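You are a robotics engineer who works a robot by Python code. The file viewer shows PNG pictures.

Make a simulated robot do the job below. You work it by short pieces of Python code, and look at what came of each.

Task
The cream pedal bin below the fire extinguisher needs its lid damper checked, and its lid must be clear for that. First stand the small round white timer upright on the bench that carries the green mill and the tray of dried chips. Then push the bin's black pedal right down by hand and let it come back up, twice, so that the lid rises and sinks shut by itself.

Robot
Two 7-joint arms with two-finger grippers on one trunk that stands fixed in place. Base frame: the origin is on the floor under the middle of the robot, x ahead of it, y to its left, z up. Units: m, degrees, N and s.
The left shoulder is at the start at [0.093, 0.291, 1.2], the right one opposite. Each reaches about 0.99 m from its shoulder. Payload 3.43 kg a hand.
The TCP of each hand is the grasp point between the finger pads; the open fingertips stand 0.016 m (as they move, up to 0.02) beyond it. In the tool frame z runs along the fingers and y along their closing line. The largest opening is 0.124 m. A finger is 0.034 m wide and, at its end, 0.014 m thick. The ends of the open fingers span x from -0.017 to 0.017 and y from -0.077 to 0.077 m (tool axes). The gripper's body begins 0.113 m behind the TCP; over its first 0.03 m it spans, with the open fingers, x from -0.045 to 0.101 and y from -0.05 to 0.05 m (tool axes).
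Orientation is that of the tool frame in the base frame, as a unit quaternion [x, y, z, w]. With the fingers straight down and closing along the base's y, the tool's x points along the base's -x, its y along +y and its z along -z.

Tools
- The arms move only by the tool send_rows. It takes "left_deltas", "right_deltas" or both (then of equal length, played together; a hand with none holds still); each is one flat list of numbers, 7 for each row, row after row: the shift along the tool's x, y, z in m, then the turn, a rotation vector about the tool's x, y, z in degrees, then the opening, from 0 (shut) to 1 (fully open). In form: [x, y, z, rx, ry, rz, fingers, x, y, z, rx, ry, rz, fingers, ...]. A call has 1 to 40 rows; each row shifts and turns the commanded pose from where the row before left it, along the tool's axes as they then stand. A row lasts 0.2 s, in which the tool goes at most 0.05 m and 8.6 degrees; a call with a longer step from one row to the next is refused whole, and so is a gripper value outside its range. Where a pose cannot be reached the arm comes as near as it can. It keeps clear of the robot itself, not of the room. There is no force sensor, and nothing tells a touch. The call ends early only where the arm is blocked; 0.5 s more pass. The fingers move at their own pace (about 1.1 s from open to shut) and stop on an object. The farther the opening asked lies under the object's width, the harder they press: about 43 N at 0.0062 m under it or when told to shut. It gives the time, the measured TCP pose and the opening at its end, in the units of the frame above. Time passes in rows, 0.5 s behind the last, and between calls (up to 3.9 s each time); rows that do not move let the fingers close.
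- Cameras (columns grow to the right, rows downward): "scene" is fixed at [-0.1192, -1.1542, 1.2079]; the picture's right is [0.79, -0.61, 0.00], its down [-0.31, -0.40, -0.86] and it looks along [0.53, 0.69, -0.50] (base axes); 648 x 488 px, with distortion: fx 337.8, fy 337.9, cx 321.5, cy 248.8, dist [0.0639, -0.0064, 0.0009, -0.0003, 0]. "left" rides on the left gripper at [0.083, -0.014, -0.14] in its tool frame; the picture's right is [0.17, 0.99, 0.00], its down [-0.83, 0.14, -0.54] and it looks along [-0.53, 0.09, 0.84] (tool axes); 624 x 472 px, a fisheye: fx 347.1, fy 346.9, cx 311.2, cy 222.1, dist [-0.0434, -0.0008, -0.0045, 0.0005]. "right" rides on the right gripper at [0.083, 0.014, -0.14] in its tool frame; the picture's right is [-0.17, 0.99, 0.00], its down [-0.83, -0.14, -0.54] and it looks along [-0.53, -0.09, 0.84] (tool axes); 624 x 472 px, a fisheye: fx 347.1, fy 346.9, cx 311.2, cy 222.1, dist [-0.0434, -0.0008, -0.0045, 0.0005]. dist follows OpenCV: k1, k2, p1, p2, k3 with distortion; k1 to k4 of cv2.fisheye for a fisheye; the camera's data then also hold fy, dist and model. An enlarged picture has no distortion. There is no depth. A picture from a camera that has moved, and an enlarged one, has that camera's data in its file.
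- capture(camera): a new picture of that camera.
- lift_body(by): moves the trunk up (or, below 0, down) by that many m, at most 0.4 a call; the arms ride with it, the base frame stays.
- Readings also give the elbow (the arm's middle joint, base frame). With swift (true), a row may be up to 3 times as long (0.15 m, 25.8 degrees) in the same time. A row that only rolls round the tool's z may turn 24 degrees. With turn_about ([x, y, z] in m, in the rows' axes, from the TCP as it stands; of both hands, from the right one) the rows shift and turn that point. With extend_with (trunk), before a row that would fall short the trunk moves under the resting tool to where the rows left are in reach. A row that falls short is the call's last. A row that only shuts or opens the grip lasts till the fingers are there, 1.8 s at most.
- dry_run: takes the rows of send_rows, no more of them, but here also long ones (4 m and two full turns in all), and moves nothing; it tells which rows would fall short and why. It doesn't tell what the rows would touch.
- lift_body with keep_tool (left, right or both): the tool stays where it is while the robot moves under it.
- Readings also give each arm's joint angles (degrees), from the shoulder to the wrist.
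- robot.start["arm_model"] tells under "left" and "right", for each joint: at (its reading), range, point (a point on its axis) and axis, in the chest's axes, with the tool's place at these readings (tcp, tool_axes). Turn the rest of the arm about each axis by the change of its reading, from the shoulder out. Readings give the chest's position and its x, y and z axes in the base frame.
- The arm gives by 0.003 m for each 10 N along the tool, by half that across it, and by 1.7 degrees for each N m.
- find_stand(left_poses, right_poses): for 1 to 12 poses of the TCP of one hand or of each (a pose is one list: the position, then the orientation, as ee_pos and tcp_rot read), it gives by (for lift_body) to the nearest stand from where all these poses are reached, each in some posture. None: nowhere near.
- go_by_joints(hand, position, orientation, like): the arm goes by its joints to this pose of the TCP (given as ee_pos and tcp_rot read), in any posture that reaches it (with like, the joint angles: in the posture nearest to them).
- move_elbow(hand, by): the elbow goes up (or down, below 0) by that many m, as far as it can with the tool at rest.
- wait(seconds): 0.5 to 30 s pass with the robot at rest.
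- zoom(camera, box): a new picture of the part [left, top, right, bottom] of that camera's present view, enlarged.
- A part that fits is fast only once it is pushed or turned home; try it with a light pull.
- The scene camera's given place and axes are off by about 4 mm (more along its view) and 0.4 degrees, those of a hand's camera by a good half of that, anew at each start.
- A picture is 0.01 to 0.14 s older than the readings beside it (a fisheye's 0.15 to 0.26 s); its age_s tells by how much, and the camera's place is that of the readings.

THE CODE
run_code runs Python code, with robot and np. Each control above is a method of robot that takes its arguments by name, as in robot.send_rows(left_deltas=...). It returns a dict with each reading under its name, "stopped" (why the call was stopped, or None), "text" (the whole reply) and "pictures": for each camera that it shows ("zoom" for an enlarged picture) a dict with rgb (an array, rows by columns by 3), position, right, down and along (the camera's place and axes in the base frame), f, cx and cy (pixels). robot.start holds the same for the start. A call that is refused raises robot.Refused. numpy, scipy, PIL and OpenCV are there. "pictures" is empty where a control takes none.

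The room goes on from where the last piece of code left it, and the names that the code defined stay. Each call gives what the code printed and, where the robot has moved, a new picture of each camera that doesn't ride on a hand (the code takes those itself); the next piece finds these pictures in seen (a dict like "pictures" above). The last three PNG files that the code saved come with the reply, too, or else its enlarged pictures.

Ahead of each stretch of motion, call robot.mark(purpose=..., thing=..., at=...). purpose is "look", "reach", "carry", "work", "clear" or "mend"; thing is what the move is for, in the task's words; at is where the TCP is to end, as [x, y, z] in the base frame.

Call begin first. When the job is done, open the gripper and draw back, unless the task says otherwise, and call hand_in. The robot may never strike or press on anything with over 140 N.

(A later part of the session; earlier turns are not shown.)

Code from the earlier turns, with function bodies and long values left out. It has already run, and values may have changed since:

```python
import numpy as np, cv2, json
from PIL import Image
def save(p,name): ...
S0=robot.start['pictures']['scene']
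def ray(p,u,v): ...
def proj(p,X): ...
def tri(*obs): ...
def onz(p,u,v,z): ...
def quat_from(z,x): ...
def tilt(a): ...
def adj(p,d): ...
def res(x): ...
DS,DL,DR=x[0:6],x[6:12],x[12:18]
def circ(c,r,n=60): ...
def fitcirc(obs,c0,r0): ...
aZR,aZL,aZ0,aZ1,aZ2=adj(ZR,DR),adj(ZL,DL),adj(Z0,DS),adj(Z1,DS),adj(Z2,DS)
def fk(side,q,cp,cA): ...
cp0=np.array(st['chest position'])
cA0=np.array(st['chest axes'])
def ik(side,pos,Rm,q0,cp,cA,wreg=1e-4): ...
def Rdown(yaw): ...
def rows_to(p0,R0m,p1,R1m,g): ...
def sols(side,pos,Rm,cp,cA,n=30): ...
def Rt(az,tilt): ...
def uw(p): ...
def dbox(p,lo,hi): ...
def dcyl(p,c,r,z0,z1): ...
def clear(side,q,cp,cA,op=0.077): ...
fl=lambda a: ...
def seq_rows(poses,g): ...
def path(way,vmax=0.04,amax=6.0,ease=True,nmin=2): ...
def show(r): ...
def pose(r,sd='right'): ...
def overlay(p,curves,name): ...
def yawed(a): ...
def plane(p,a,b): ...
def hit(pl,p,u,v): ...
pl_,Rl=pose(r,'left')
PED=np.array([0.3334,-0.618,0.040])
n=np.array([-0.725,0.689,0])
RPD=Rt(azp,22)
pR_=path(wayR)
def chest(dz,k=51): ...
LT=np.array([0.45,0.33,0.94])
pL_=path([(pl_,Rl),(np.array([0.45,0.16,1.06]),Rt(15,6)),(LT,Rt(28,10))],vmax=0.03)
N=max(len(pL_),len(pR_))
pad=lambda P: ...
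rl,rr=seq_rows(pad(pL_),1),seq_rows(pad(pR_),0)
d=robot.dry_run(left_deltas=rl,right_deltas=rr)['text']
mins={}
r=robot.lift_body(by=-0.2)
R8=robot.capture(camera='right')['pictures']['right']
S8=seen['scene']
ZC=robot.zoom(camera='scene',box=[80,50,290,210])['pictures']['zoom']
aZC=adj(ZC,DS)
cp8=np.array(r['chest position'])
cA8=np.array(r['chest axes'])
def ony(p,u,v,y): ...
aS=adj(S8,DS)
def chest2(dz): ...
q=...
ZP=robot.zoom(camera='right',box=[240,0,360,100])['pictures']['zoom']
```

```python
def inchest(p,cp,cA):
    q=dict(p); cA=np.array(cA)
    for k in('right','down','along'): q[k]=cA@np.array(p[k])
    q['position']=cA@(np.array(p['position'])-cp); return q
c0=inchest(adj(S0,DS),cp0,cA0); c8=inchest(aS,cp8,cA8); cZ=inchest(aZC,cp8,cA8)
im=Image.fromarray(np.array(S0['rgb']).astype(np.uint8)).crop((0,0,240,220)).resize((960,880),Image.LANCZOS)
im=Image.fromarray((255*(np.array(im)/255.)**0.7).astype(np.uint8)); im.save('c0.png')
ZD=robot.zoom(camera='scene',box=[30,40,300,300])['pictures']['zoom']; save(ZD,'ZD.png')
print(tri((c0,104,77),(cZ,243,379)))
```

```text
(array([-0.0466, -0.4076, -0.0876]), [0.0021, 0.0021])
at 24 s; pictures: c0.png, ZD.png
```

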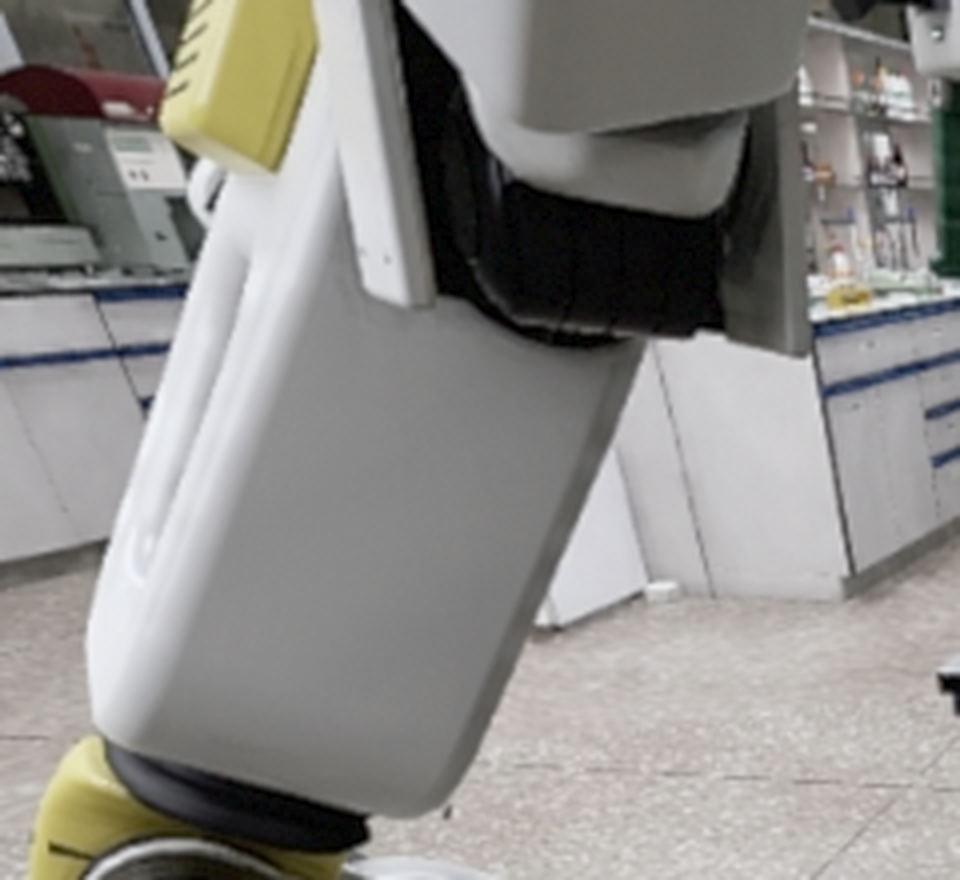

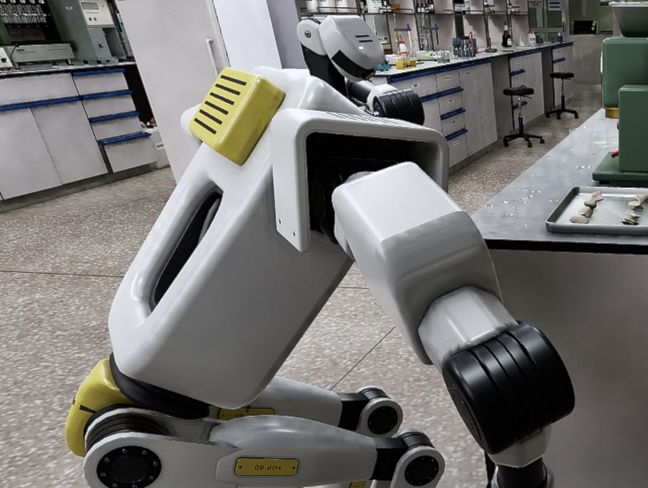

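```python
cD=inchest(adj(ZD,DS),cp8,cA8)
print('yellow box corner',tri((c0,277/4,170/4),(cD,241,164)))
print('torso bottom front',tri((c0,425/4,815/4),(cD,238,407)))
print('torso bottom back',tri((c0,130/4,755/4),(cD,125,372)))
for y in(-0.08,-0.11,-0.14):
    print(y,'front silhouette',[ony(c0,u/4,v/4,y) for u,v in[(645,340),(560,560),(465,770)]],[ony(cD,u,v,y) for u,v in[(353,262),(275,375)]])
    print('   top hump',[ony(cZ,u,v,y) for u,v in[(240,88),(290,115),(335,152)]])
for y in(-0.04,-0.07): print('head',[ony(cZ,u,v,y) for u,v in[(368,62),(345,100),(320,0)]])
for dz in(0,-0.075,-0.09,-0.11):
    cp,cA=chest2(dz); print(dz,'bench corner in chest axes',cA@(np.array([0.319,-0.1055,0.875])-cp))
```

```text
yellow box corner (array([-0.0749, -0.1093, -0.0499]), [0.0004, 0.0004])
torso bottom front (array([ 0.0866, -0.1265, -0.3738]), [0.0005, 0.0005])
torso bottom back (array([-0.0484, -0.0496, -0.4055]), [0.0015, 0.0015])
-0.08 front silhouette [array([ 0.1191, -0.08  , -0.0292]), array([ 0.1175, -0.08  , -0.1867]), array([ 0.1098, -0.08  , -0.3474])] [array([ 0.1379, -0.08  , -0.0919]), array([ 0.1277, -0.08  , -0.3175])]
   top hump [array([-0.0597, -0.08  ,  0.1095]), array([-0.0157, -0.08  ,  0.1178]), array([ 0.0323, -0.08  ,  0.1163])]
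-0.11 front silhouette [array([ 0.1112, -0.11  , -0.0314]), array([ 0.1097, -0.11  , -0.1845]), array([ 0.1022, -0.11  , -0.3407])] [array([ 0.1255, -0.11  , -0.0901]), array([ 0.1155, -0.11  , -0.3093])]
   top hump [array([-0.0666, -0.11  ,  0.1058]), array([-0.0239, -0.11  ,  0.1138]), array([ 0.0228, -0.11  ,  0.1124])]
-0.14 front silhouette [array([ 0.1034, -0.14  , -0.0337]), array([ 0.1019, -0.14  , -0.1824]), array([ 0.0946, -0.14  , -0.3341])] [array([ 0.1131, -0.14  , -0.0882]), array([ 0.1034, -0.14  , -0.3012])]
   top hump [array([-0.0735, -0.14  ,  0.102 ]), array([-0.032 , -0.14  ,  0.1098]), array([ 0.0133, -0.14  ,  0.1085])]
head [array([ 0.0278, -0.04  ,  0.2096]), array([ 0.0282, -0.04  ,  0.1671]), array([-0.0334, -0.04  ,  0.2236])]
head [array([ 0.0187, -0.07  ,  0.2033]), array([ 0.0192, -0.07  ,  0.1619]), array([-0.0408, -0.07  ,  0.2169])]
0 bench corner in chest axes [ 0.2395 -0.1058  0.0277]
-0.075 bench corner in chest axes [ 0.1718 -0.1058  0.0803]
-0.09 bench corner in chest axes [ 0.1577 -0.1058  0.0899]
-0.11 bench corner in chest axes [ 0.1384 -0.1058  0.1021]
at 24 s; pictures: none, as the robot has not moved
```

```python
cs=[tri((ZP,*a),(aZ2,*b),(aZR,*c)) for a,b,c in[((143,250),(215,292),(455,130)),((487,190),(234,104),(549,201)),((500,372),(332,112),(524,249)),((172,422),(319,299),(430,172))]]
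for c in cs: print(c)
PED=np.mean([c[0] for c in cs],0); print('pedal',PED, 'bin-side edge',(cs[2][0]+cs[3][0])/2,'outer',(cs[0][0]+cs[1][0])/2)
robot.mark(purpose='reach',thing="bin's black pedal",at=fl(PED+0.005*n+[0,0,0.035]))
r=robot.lift_body(by=-0.09); show(r)
p,Rm=pose(r)
OV=PED+0.006*n+[0,0,0.045]
pa=path([(p,Rm),(np.r_[(PED+0.025*n)[:2],0.15],RPD),(OV,RPD)],vmax=0.035)
rows=seq_rows(pa,0); print(robot.dry_run(right_deltas=rows+rows_to(OV,RPD,np.r_[OV[:2],0.015],RPD,0))['text'])
```

```text
(array([ 0.2878, -0.6354,  0.0357]), [0.0008, 0.0017, 0.0015])
(array([ 0.3507, -0.5693,  0.0389]), [0.0013, 0.0014, 0.0015])
(array([ 0.3841, -0.6011,  0.0392]), [0.0017, 0.0012, 0.0021])
(array([ 0.3172, -0.667 ,  0.0411]), [0.0006, 0.0039, 0.0033])
pedal [ 0.3349 -0.6182  0.0387] bin-side edge [ 0.3506 -0.634   0.0401] outer [ 0.3192 -0.6024  0.0373]
clock: 25.4
left_ee_pos: [0.4622, 0.3283, 0.5988]
left_tcp_rot: [-0.241, 0.97, 0.036, 0.021]
left_width: 0.1241
left_joint angles: [154.2, 51.4, -108.1, 143.8, -83.5, 1.7, -151.4]
left_elbow: [0.4227, 0.571, 0.9724]
right_ee_pos: [0.2904, -0.5759, 0.2686]
right_tcp_rot: [0.363, 0.912, -0.07, 0.179]
right_width: 0.0
right_joint angles: [5.3, 75.3, -35.2, 112.0, 9.5, -44.1, 114.1]
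right_elbow: [0.1091, -0.6587, 0.7994]
trunk travel left (down, up): [-0.068, 0.523]
chest position: [0.1543, 0.0003, 0.9187]
chest axes: [[0.6852, 0.0, -0.7283], [-0.0001, 1.0, -0.0001], [0.7283, 0.0001, 0.6852]]
every row is in reach
at 25 s; pictures: scene
```

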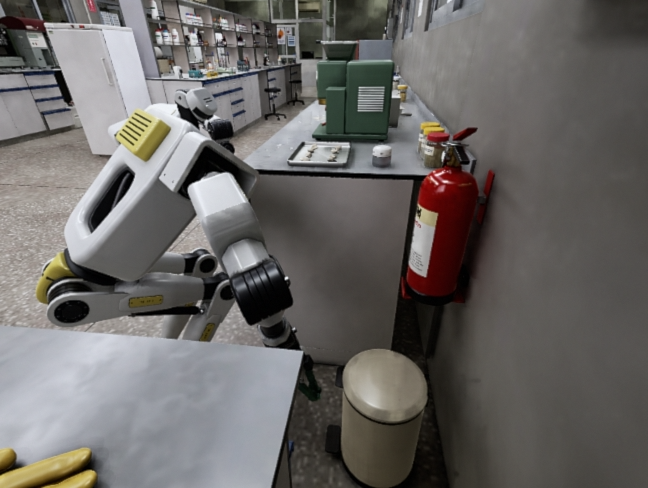

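```python
r=robot.send_rows(right_deltas=rows); show(r); print(OV)
R9=robot.capture(camera='right')['pictures']['right']; save(R9,'R9.png')
Z9=robot.zoom(camera='scene',box=[280,385,390,475])['pictures']['zoom']; 
def bright(p,name,g=0.6): Image.fromarray((255*(np.array(p['rgb'])/255.)**g).astype(np.uint8)).save(name)
bright(Z9,'Z9.png')
ZR9=robot.zoom(camera='right',box=[215,60,395,240])['pictures']['zoom']; bright(ZR9,'ZR9.png')
```

```text
clock: 27.4
left_ee_pos: [0.4615, 0.3296, 0.5975]
left_tcp_rot: [-0.24, 0.97, 0.037, 0.02]
left_width: 0.1241
left_joint angles: [154.2, 51.4, -108.1, 143.8, -83.5, 1.8, -151.4]
left_elbow: [0.4246, 0.5735, 0.9712]
right_ee_pos: [0.3308, -0.6119, 0.0839]
right_tcp_rot: [0.363, 0.912, -0.07, 0.179]
right_width: 0.0
right_joint angles: [29.6, 47.1, -39.7, 66.7, 1.5, -24.1, 98.3]
right_elbow: [0.1117, -0.5593, 0.6324]
right joints allow a turn about the tool's z of: [160.0, -330.0]
trunk travel left (down, up): [-0.068, 0.523]
chest position: [0.1546, -0.0005, 0.9183]
chest axes: [[0.6845, 0.0, -0.729], [0.0, 1.0, 0.0], [0.729, 0.0, 0.6845]]
[ 0.3306 -0.6141  0.0837]
at 27 s; pictures: scene, R9.png, Z9.png, ZR9.png
```

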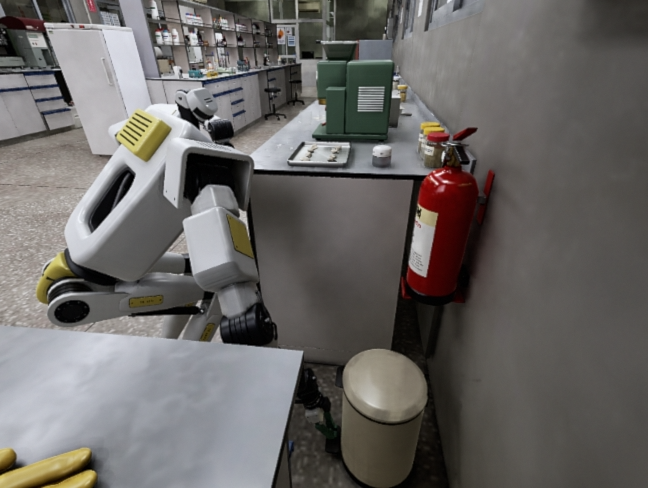

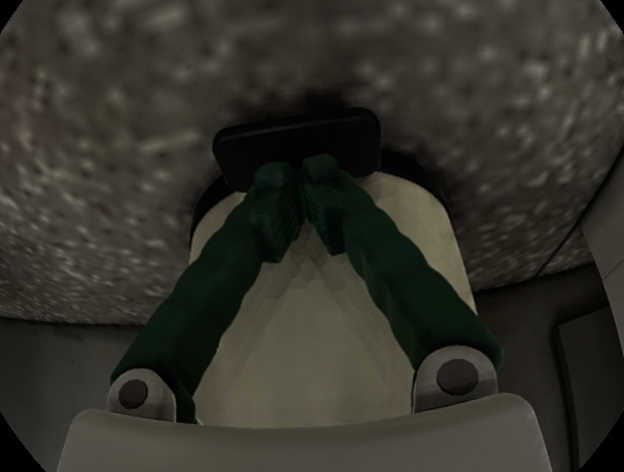

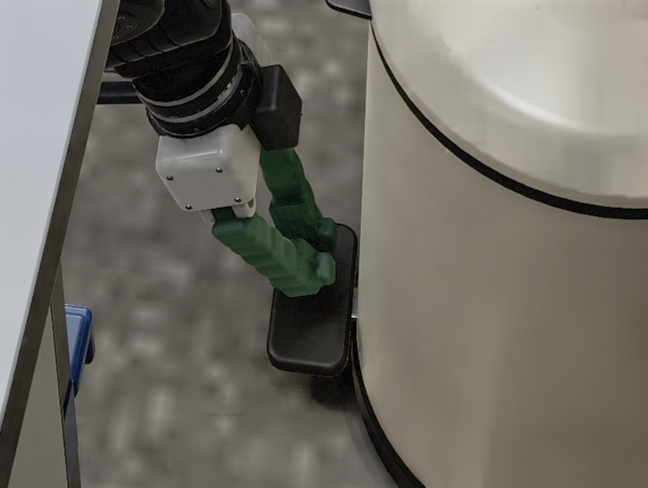

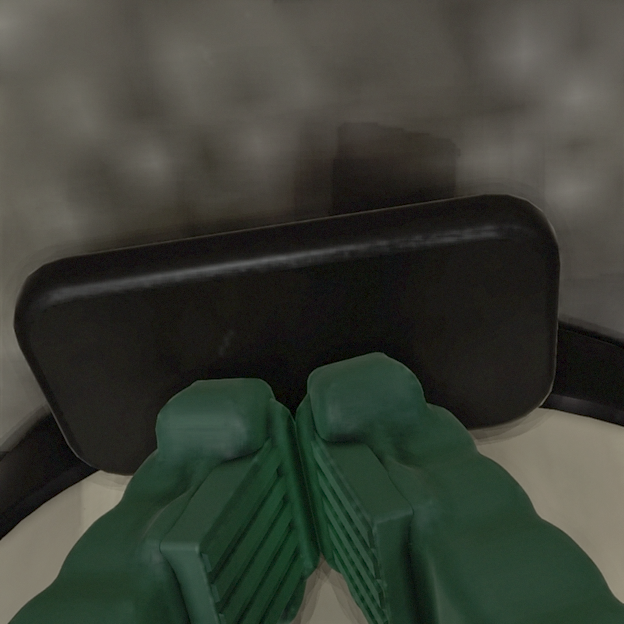

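```python
p,Rm=pose(r); t_=np.array([n[1],-n[0],0])
for nm,uv in{'outer L':(60,297),'outer R':(490,236),'inner L':(120,474),'inner R':(490,428),'left':(40,390),'right':(557,320)}.items():
    X=onz(ZR9,*uv,0.039); print(nm,X,'radial',round((X-p)@n,4),'side',round((X-p)@t_,4))
aZ9=adj(Z9,DS)
print(tri((ZR9,38,300),(aZ9,272,356)),tri((ZR9,92,468),(aZ9,345,366)))
for sx in(-0.017,0.017):
    X=p+Rm@np.array([sx,0,0.016]); print('tip corner',X,(X-p)@n)
```

```text
outer L [ 0.2905 -0.6308  0.039 ] radial 0.0162 side -0.0415
outer R [ 0.3416 -0.5801  0.039 ] radial 0.0141 side 0.0305
inner L [ 0.3204 -0.6654  0.039 ] radial -0.0293 side -0.0459
inner R [ 0.374  -0.6131  0.039 ] radial -0.0322 side 0.0289
left [ 0.2971 -0.6526  0.039 ] radial -0.0036 side -0.0527
right [ 0.3642 -0.5861  0.039 ] radial -0.0065 side 0.0417
(array([ 0.289 , -0.6343,  0.0383]), [0.001, 0.001]) (array([ 0.3176, -0.6668,  0.0399]), [0.0028, 0.0028])
tip corner [ 0.3466 -0.6268  0.0755] -0.021782578651292274
tip corner [ 0.3238 -0.6052  0.0627] 0.009712061034290464
at 27 s; pictures: none, as the robot has not moved
```

```python
p,Rm=pose(r); XY=(p-0.003*n-0.005*t_)[:2]; Rp=Rm.copy()
def at(z): return (np.r_[XY,z],Rp)
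robot.mark(purpose='work',thing="bin's black pedal",at=fl(np.r_[XY,0.035]))
ps=[(p,Rp)]+[at(z) for z in(0.072,0.063,0.056,0.050,0.044,0.039,0.035)]
r=robot.send_rows(right_deltas=seq_rows(ps,0)); zc=0.035
def rep(r): print(r['clock'],r['stopped'],'cmd',XY,zc,'meas',r['right_ee_pos'],r['right_tcp_rot'],'chest',r['chest position'])
rep(r)
Za=robot.zoom(camera='scene',box=[290,290,470,488])['pictures']['zoom']; bright(Za,'Za.png',0.7)
Zb=robot.zoom(camera='scene',box=[300,410,380,480])['pictures']['zoom']; bright(Zb,'Zb.png')
Rb=robot.zoom(camera='right',box=[195,70,415,290])['pictures']['zoom']; bright(Rb,'Rb.png')
```

```text
29.2 None cmd [ 0.3295 -0.6176] 0.035 meas [0.3304, -0.6195, 0.0367] [0.363, 0.912, -0.07, 0.179] chest [0.1544, -0.0001, 0.9182]
at 29 s; pictures: scene, Za.png, Zb.png, Rb.png
```

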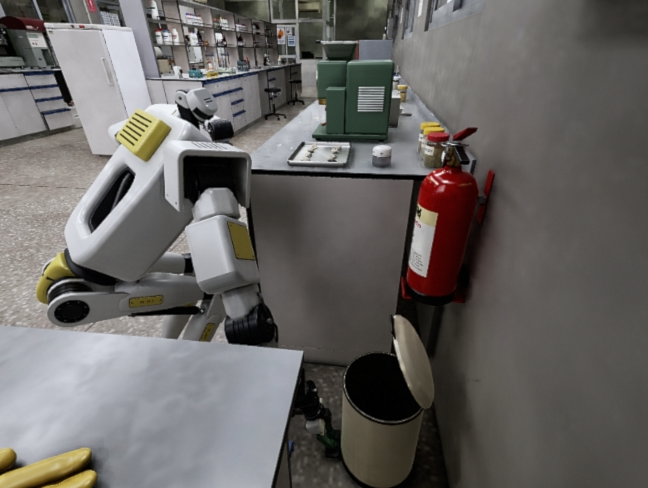

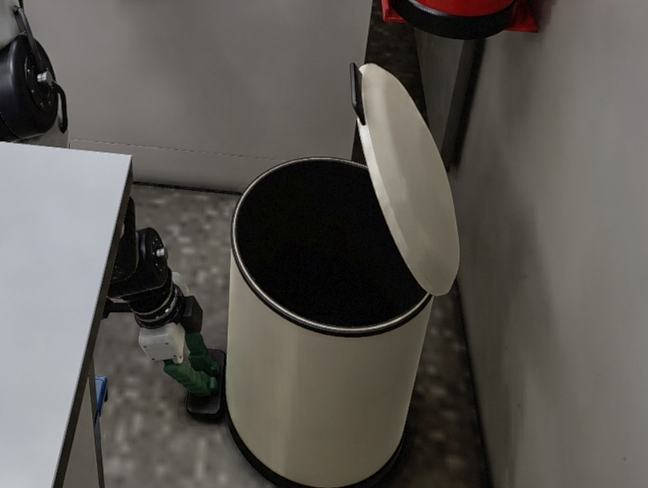

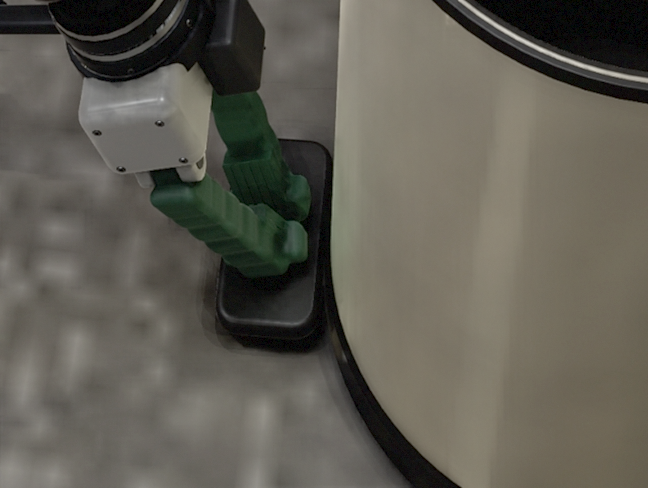

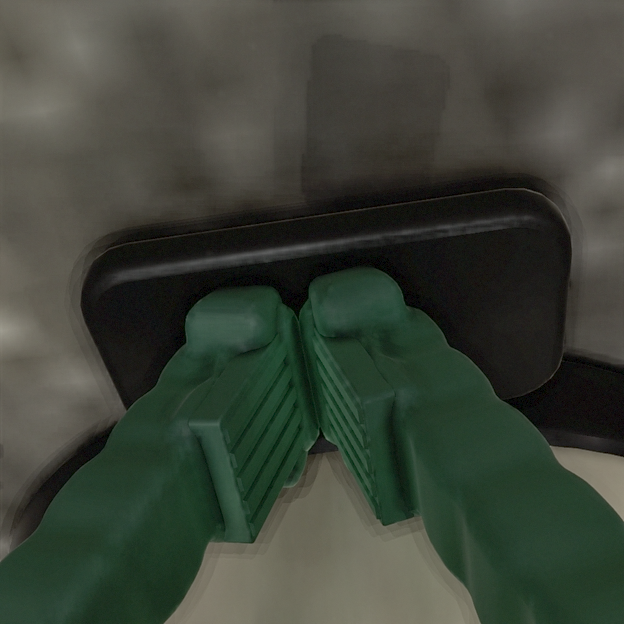

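```python
robot.mark(purpose='work',thing="bin's black pedal",at=fl(np.r_[XY,0.028]))
r=robot.send_rows(right_deltas=seq_rows([at(0.035),at(0.031),at(0.028)],0)); zc=0.028; rep(r)
Za=robot.zoom(camera='scene',box=[290,290,470,488])['pictures']['zoom']; bright(Za,'Za.png',0.7)
Zb=robot.zoom(camera='scene',box=[300,410,380,480])['pictures']['zoom']; bright(Zb,'Zb.png')
Rb=robot.zoom(camera='right',box=[195,70,415,290])['pictures']['zoom']; bright(Rb,'Rb.png')
```

```text
29.9 None cmd [ 0.3295 -0.6176] 0.028 meas [0.3295, -0.618, 0.0342] [0.363, 0.912, -0.07, 0.179] chest [0.1542, 0.0013, 0.9184]
at 30 s; pictures: scene, Za.png, Zb.png, Rb.png
```

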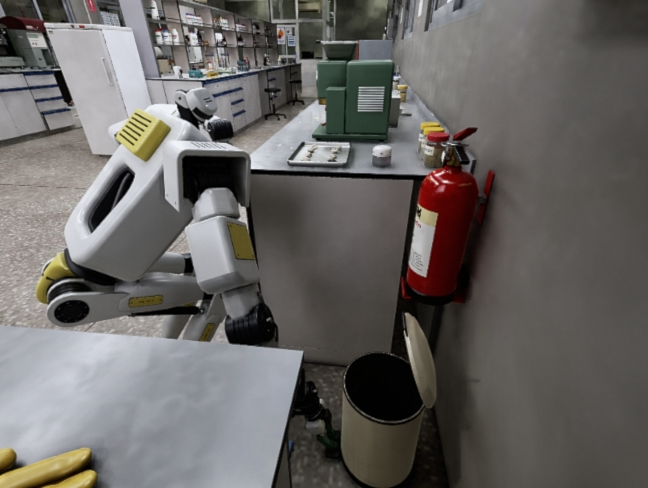

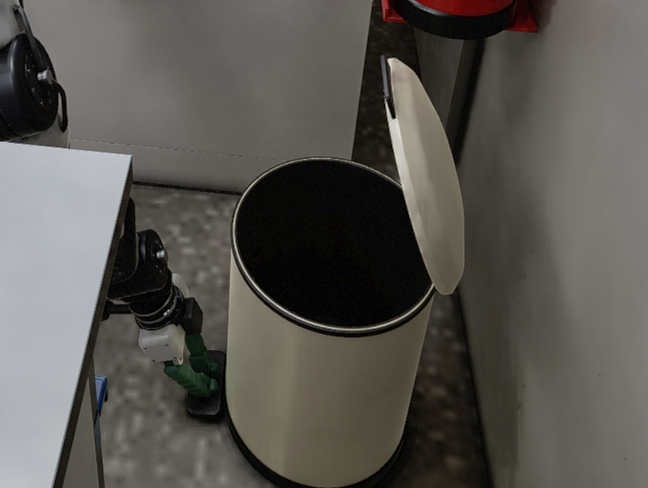

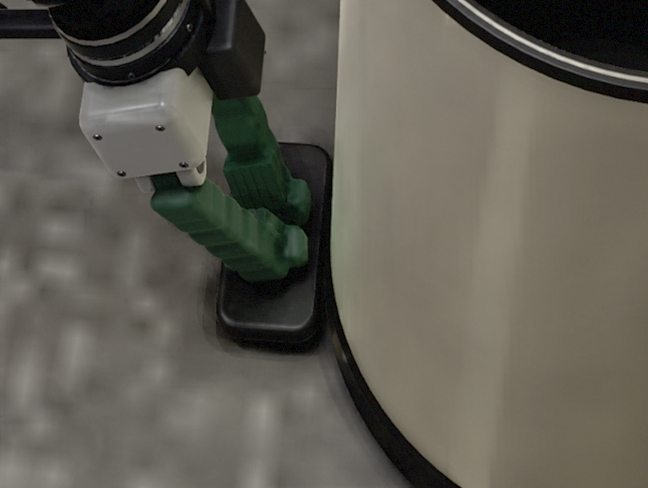

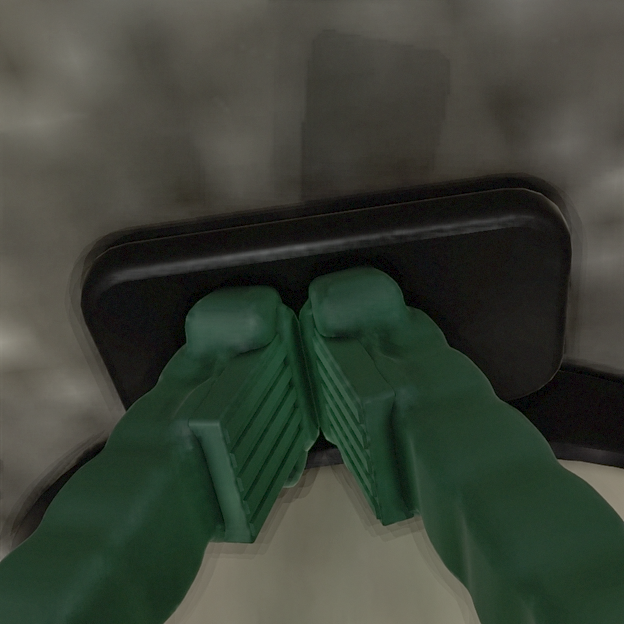

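```python
Za_prev=Za
r=robot.send_rows(right_deltas=seq_rows([at(0.028),at(0.025)],0)); zc=0.025; rep(r)
Za=robot.zoom(camera='scene',box=[290,290,470,488])['pictures']['zoom']; bright(Za,'Za.png',0.7)
Zb=robot.zoom(camera='scene',box=[300,410,380,480])['pictures']['zoom']; bright(Zb,'Zb.png')
```

```text
30.5 None cmd [ 0.3295 -0.6176] 0.025 meas [0.3295, -0.618, 0.0341] [0.363, 0.912, -0.07, 0.179] chest [0.1541, 0.0016, 0.9184]
at 30 s; pictures: scene, Za.png, Zb.png
```

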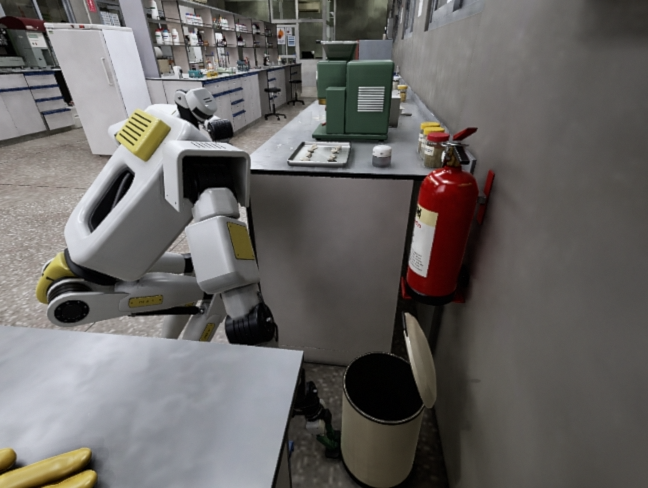

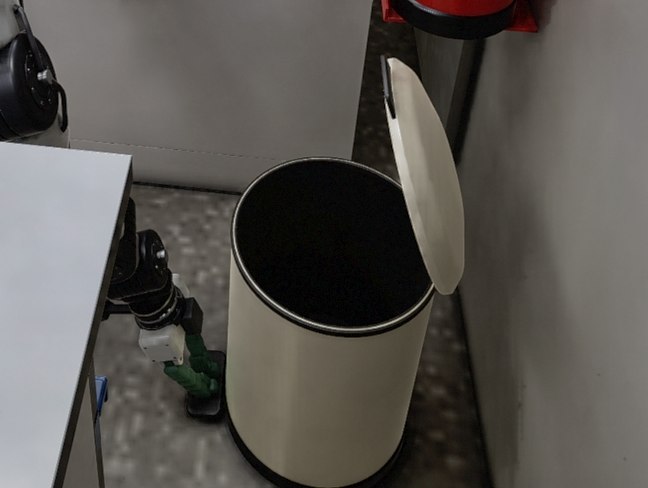

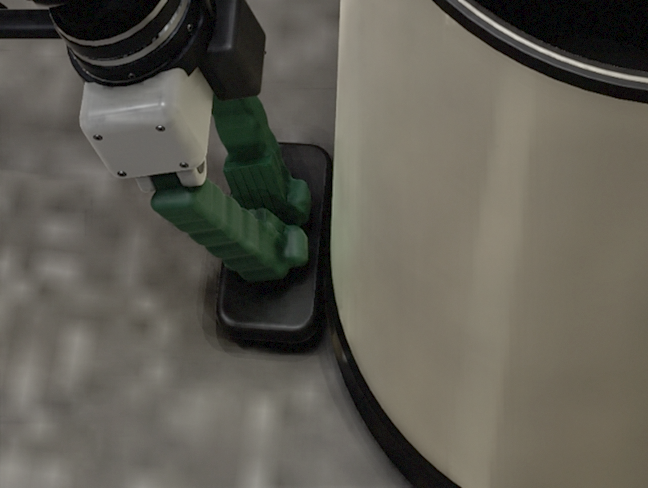

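```python
robot.mark(purpose='work',thing="bin's black pedal",at=fl(np.r_[XY,0.078]))
r=robot.send_rows(right_deltas=seq_rows([at(z) for z in(0.025,0.038,0.056,0.071,0.078)],0)); zc=0.078; rep(r)
Za=robot.zoom(camera='scene',box=[290,290,470,488])['pictures']['zoom']; bright(Za,'Za.png',0.7)
r=robot.wait(seconds=3); rep(r)
Zc=robot.zoom(camera='scene',box=[300,330,460,488])['pictures']['zoom']; save(Zc,'Zc.png')
Zb=robot.zoom(camera='scene',box=[300,410,380,480])['pictures']['zoom']; bright(Zb,'Zb.png')
```

```text
31.7 None cmd [ 0.3295 -0.6176] 0.078 meas [0.3279, -0.6189, 0.0774] [0.363, 0.912, -0.07, 0.179] chest [0.1558, 0.001, 0.9176]
35.1 None cmd [ 0.3295 -0.6176] 0.078 meas [0.3283, -0.6187, 0.0775] [0.363, 0.912, -0.07, 0.179] chest [0.1558, 0.001, 0.9177]
at 35 s; pictures: scene, Za.png, Zc.png, Zb.png
```

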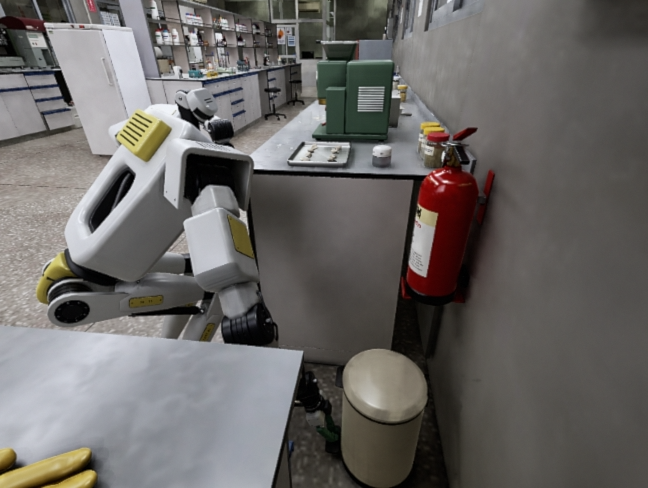

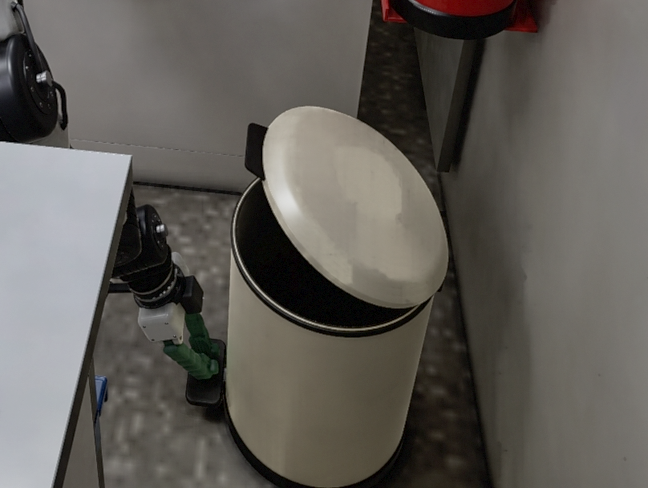

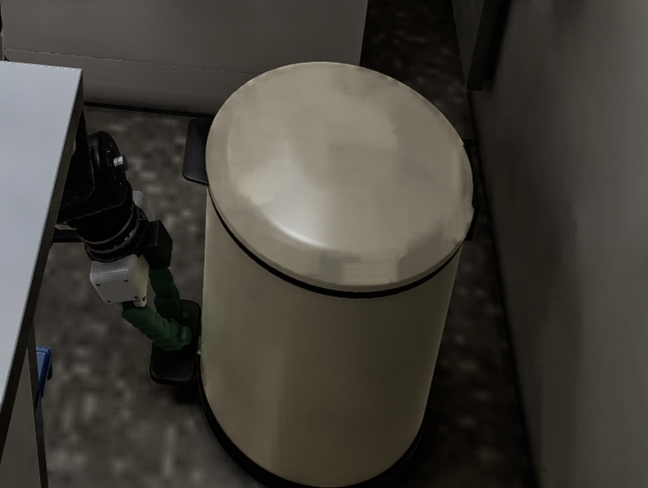

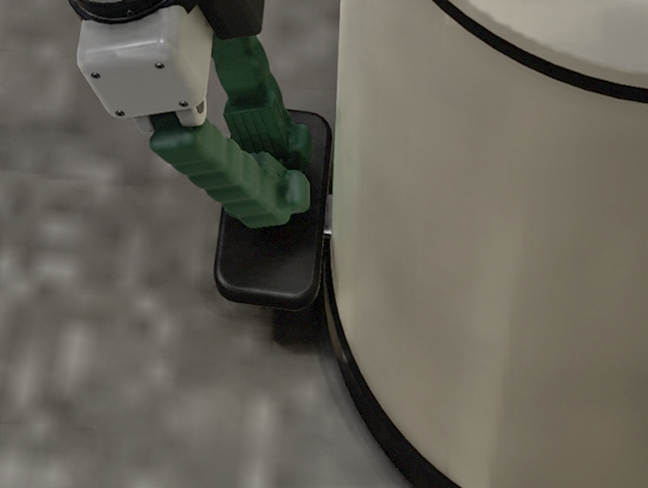

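```python
robot.mark(purpose='work',thing="bin's black pedal",at=fl(np.r_[XY,0.034]))
r=robot.send_rows(right_deltas=seq_rows([at(z) for z in(0.078,0.070,0.062,0.055,0.048,0.041,0.035,0.030,0.026,0.026)],0)); zc=0.026; rep(r)
Za=robot.zoom(camera='scene',box=[290,290,470,488])['pictures']['zoom']; bright(Za,'Za.png',0.7)
Zb=robot.zoom(camera='scene',box=[300,410,380,480])['pictures']['zoom']; bright(Zb,'Zb.png')
```

```text
36.9 None cmd [ 0.3295 -0.6176] 0.026 meas [0.3296, -0.6188, 0.0338] [0.364, 0.912, -0.071, 0.177] chest [0.1538, 0.0007, 0.9174]
at 37 s; pictures: scene, Za.png, Zb.png
```

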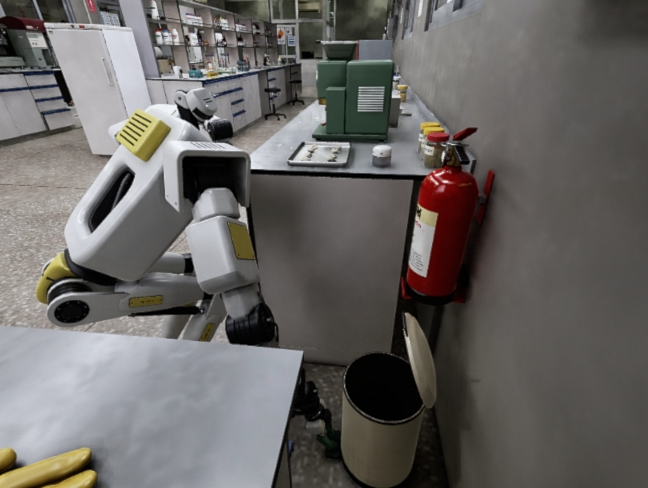

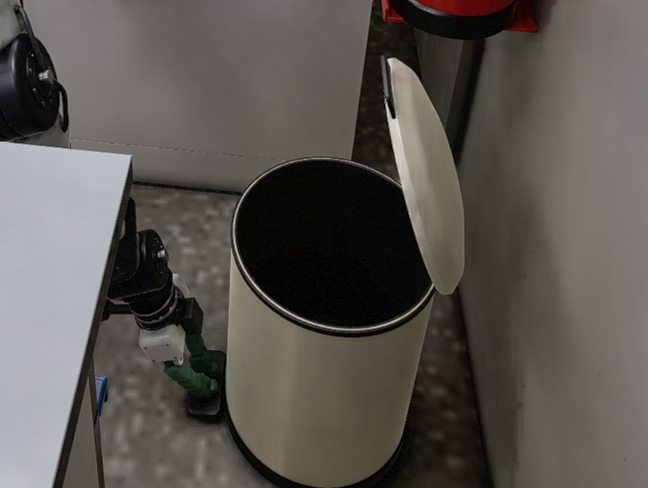

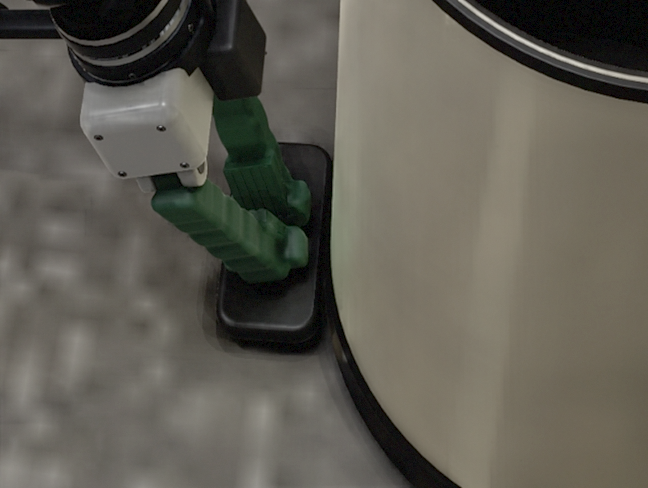

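```python
END=np.r_[(np.r_[XY,0]+0.085*n)[:2],0.21]
ps=[at(z) for z in(0.026,0.039,0.058)]+path([at(0.058),(np.r_[(np.r_[XY,0]+0.008*n)[:2],0.095],Rp),(END,Rp)],vmax=0.032,ease=False)[1:]
ps.insert(-1,((ps[-2][0]*0.3+ps[-1][0]*0.7),Rp))
g=[0,0,0]+[1]*(len(ps)-4)
rows=seq_rows(ps,g); d=robot.dry_run(right_deltas=rows)['text']; print(len(ps),d)
if 'every row' in d:
    robot.mark(purpose='clear',thing="bin's black pedal",at=fl(END))
    r=robot.send_rows(right_deltas=rows)
    r=robot.wait(seconds=3); show(r)
    Zc=robot.zoom(camera='scene',box=[300,330,460,488])['pictures']['zoom']; save(Zc,'Zc.png')
    Ze=robot.zoom(camera='scene',box=[225,50,490,250])['pictures']['zoom']; save(Ze,'Ze.png')
    Rf=robot.capture(camera='right')['pictures']['right']; bright(Rf,'Rf.png',0.8)
```

```text
10 every row is in reach
clock: 42.1
left_ee_pos: [0.4625, 0.3292, 0.5961]
left_tcp_rot: [-0.24, 0.97, 0.037, 0.02]
left_width: 0.1241
left_joint angles: [154.3, 51.5, -108.0, 143.9, -83.6, 1.9, -151.4]
left_elbow: [0.4194, 0.5737, 0.9717]
right_ee_pos: [0.2671, -0.5601, 0.2096]
right_tcp_rot: [0.364, 0.912, -0.069, 0.176]
right_width: 0.1235
right_joint angles: [7.7, 63.8, -36.5, 103.1, 12.8, -40.9, 103.7]
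right_elbow: [0.0719, -0.6297, 0.7394]
trunk travel left (down, up): [-0.068, 0.523]
chest position: [0.1555, 0.0005, 0.9167]
chest axes: [[0.684, 0.0, -0.7295], [0.0, 1.0, 0.0], [0.7295, 0.0, 0.684]]
at 42 s; pictures: scene, Zc.png, Ze.png, Rf.png
```

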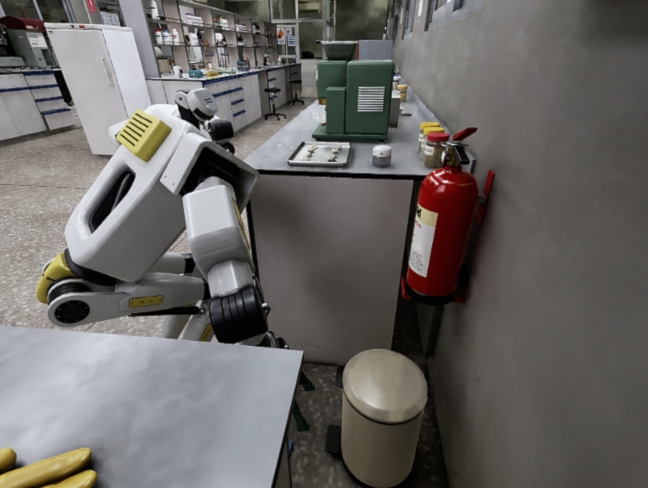

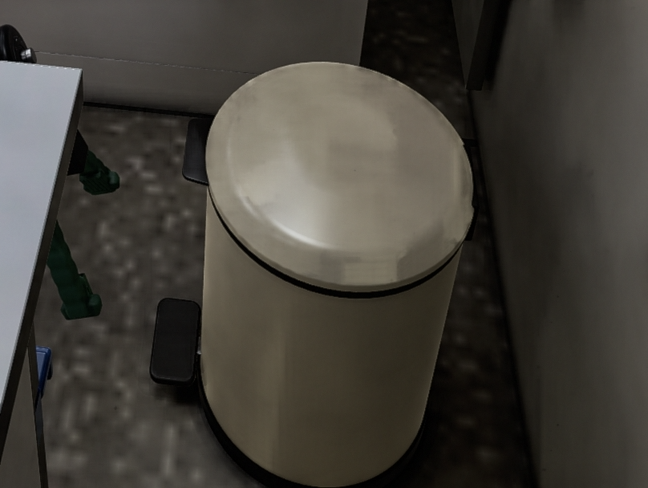

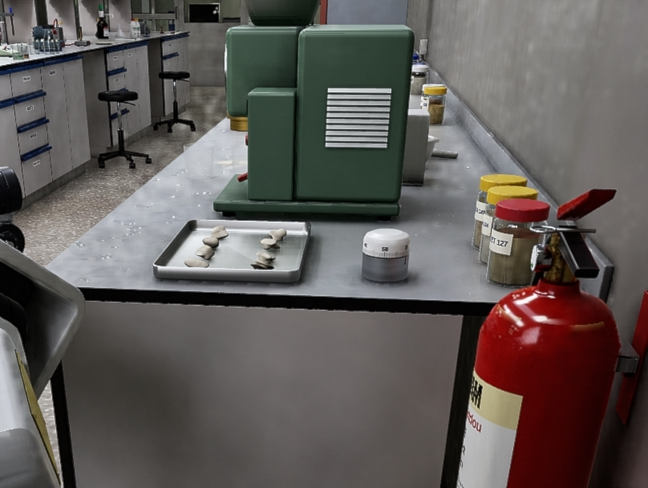

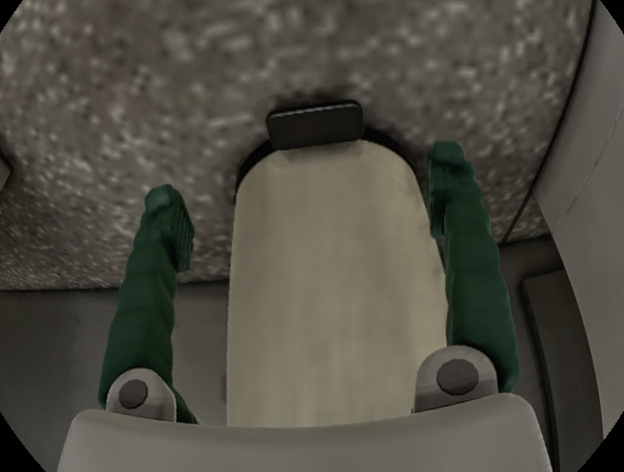

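Request:
hand_in()

```text
Handed in.
```

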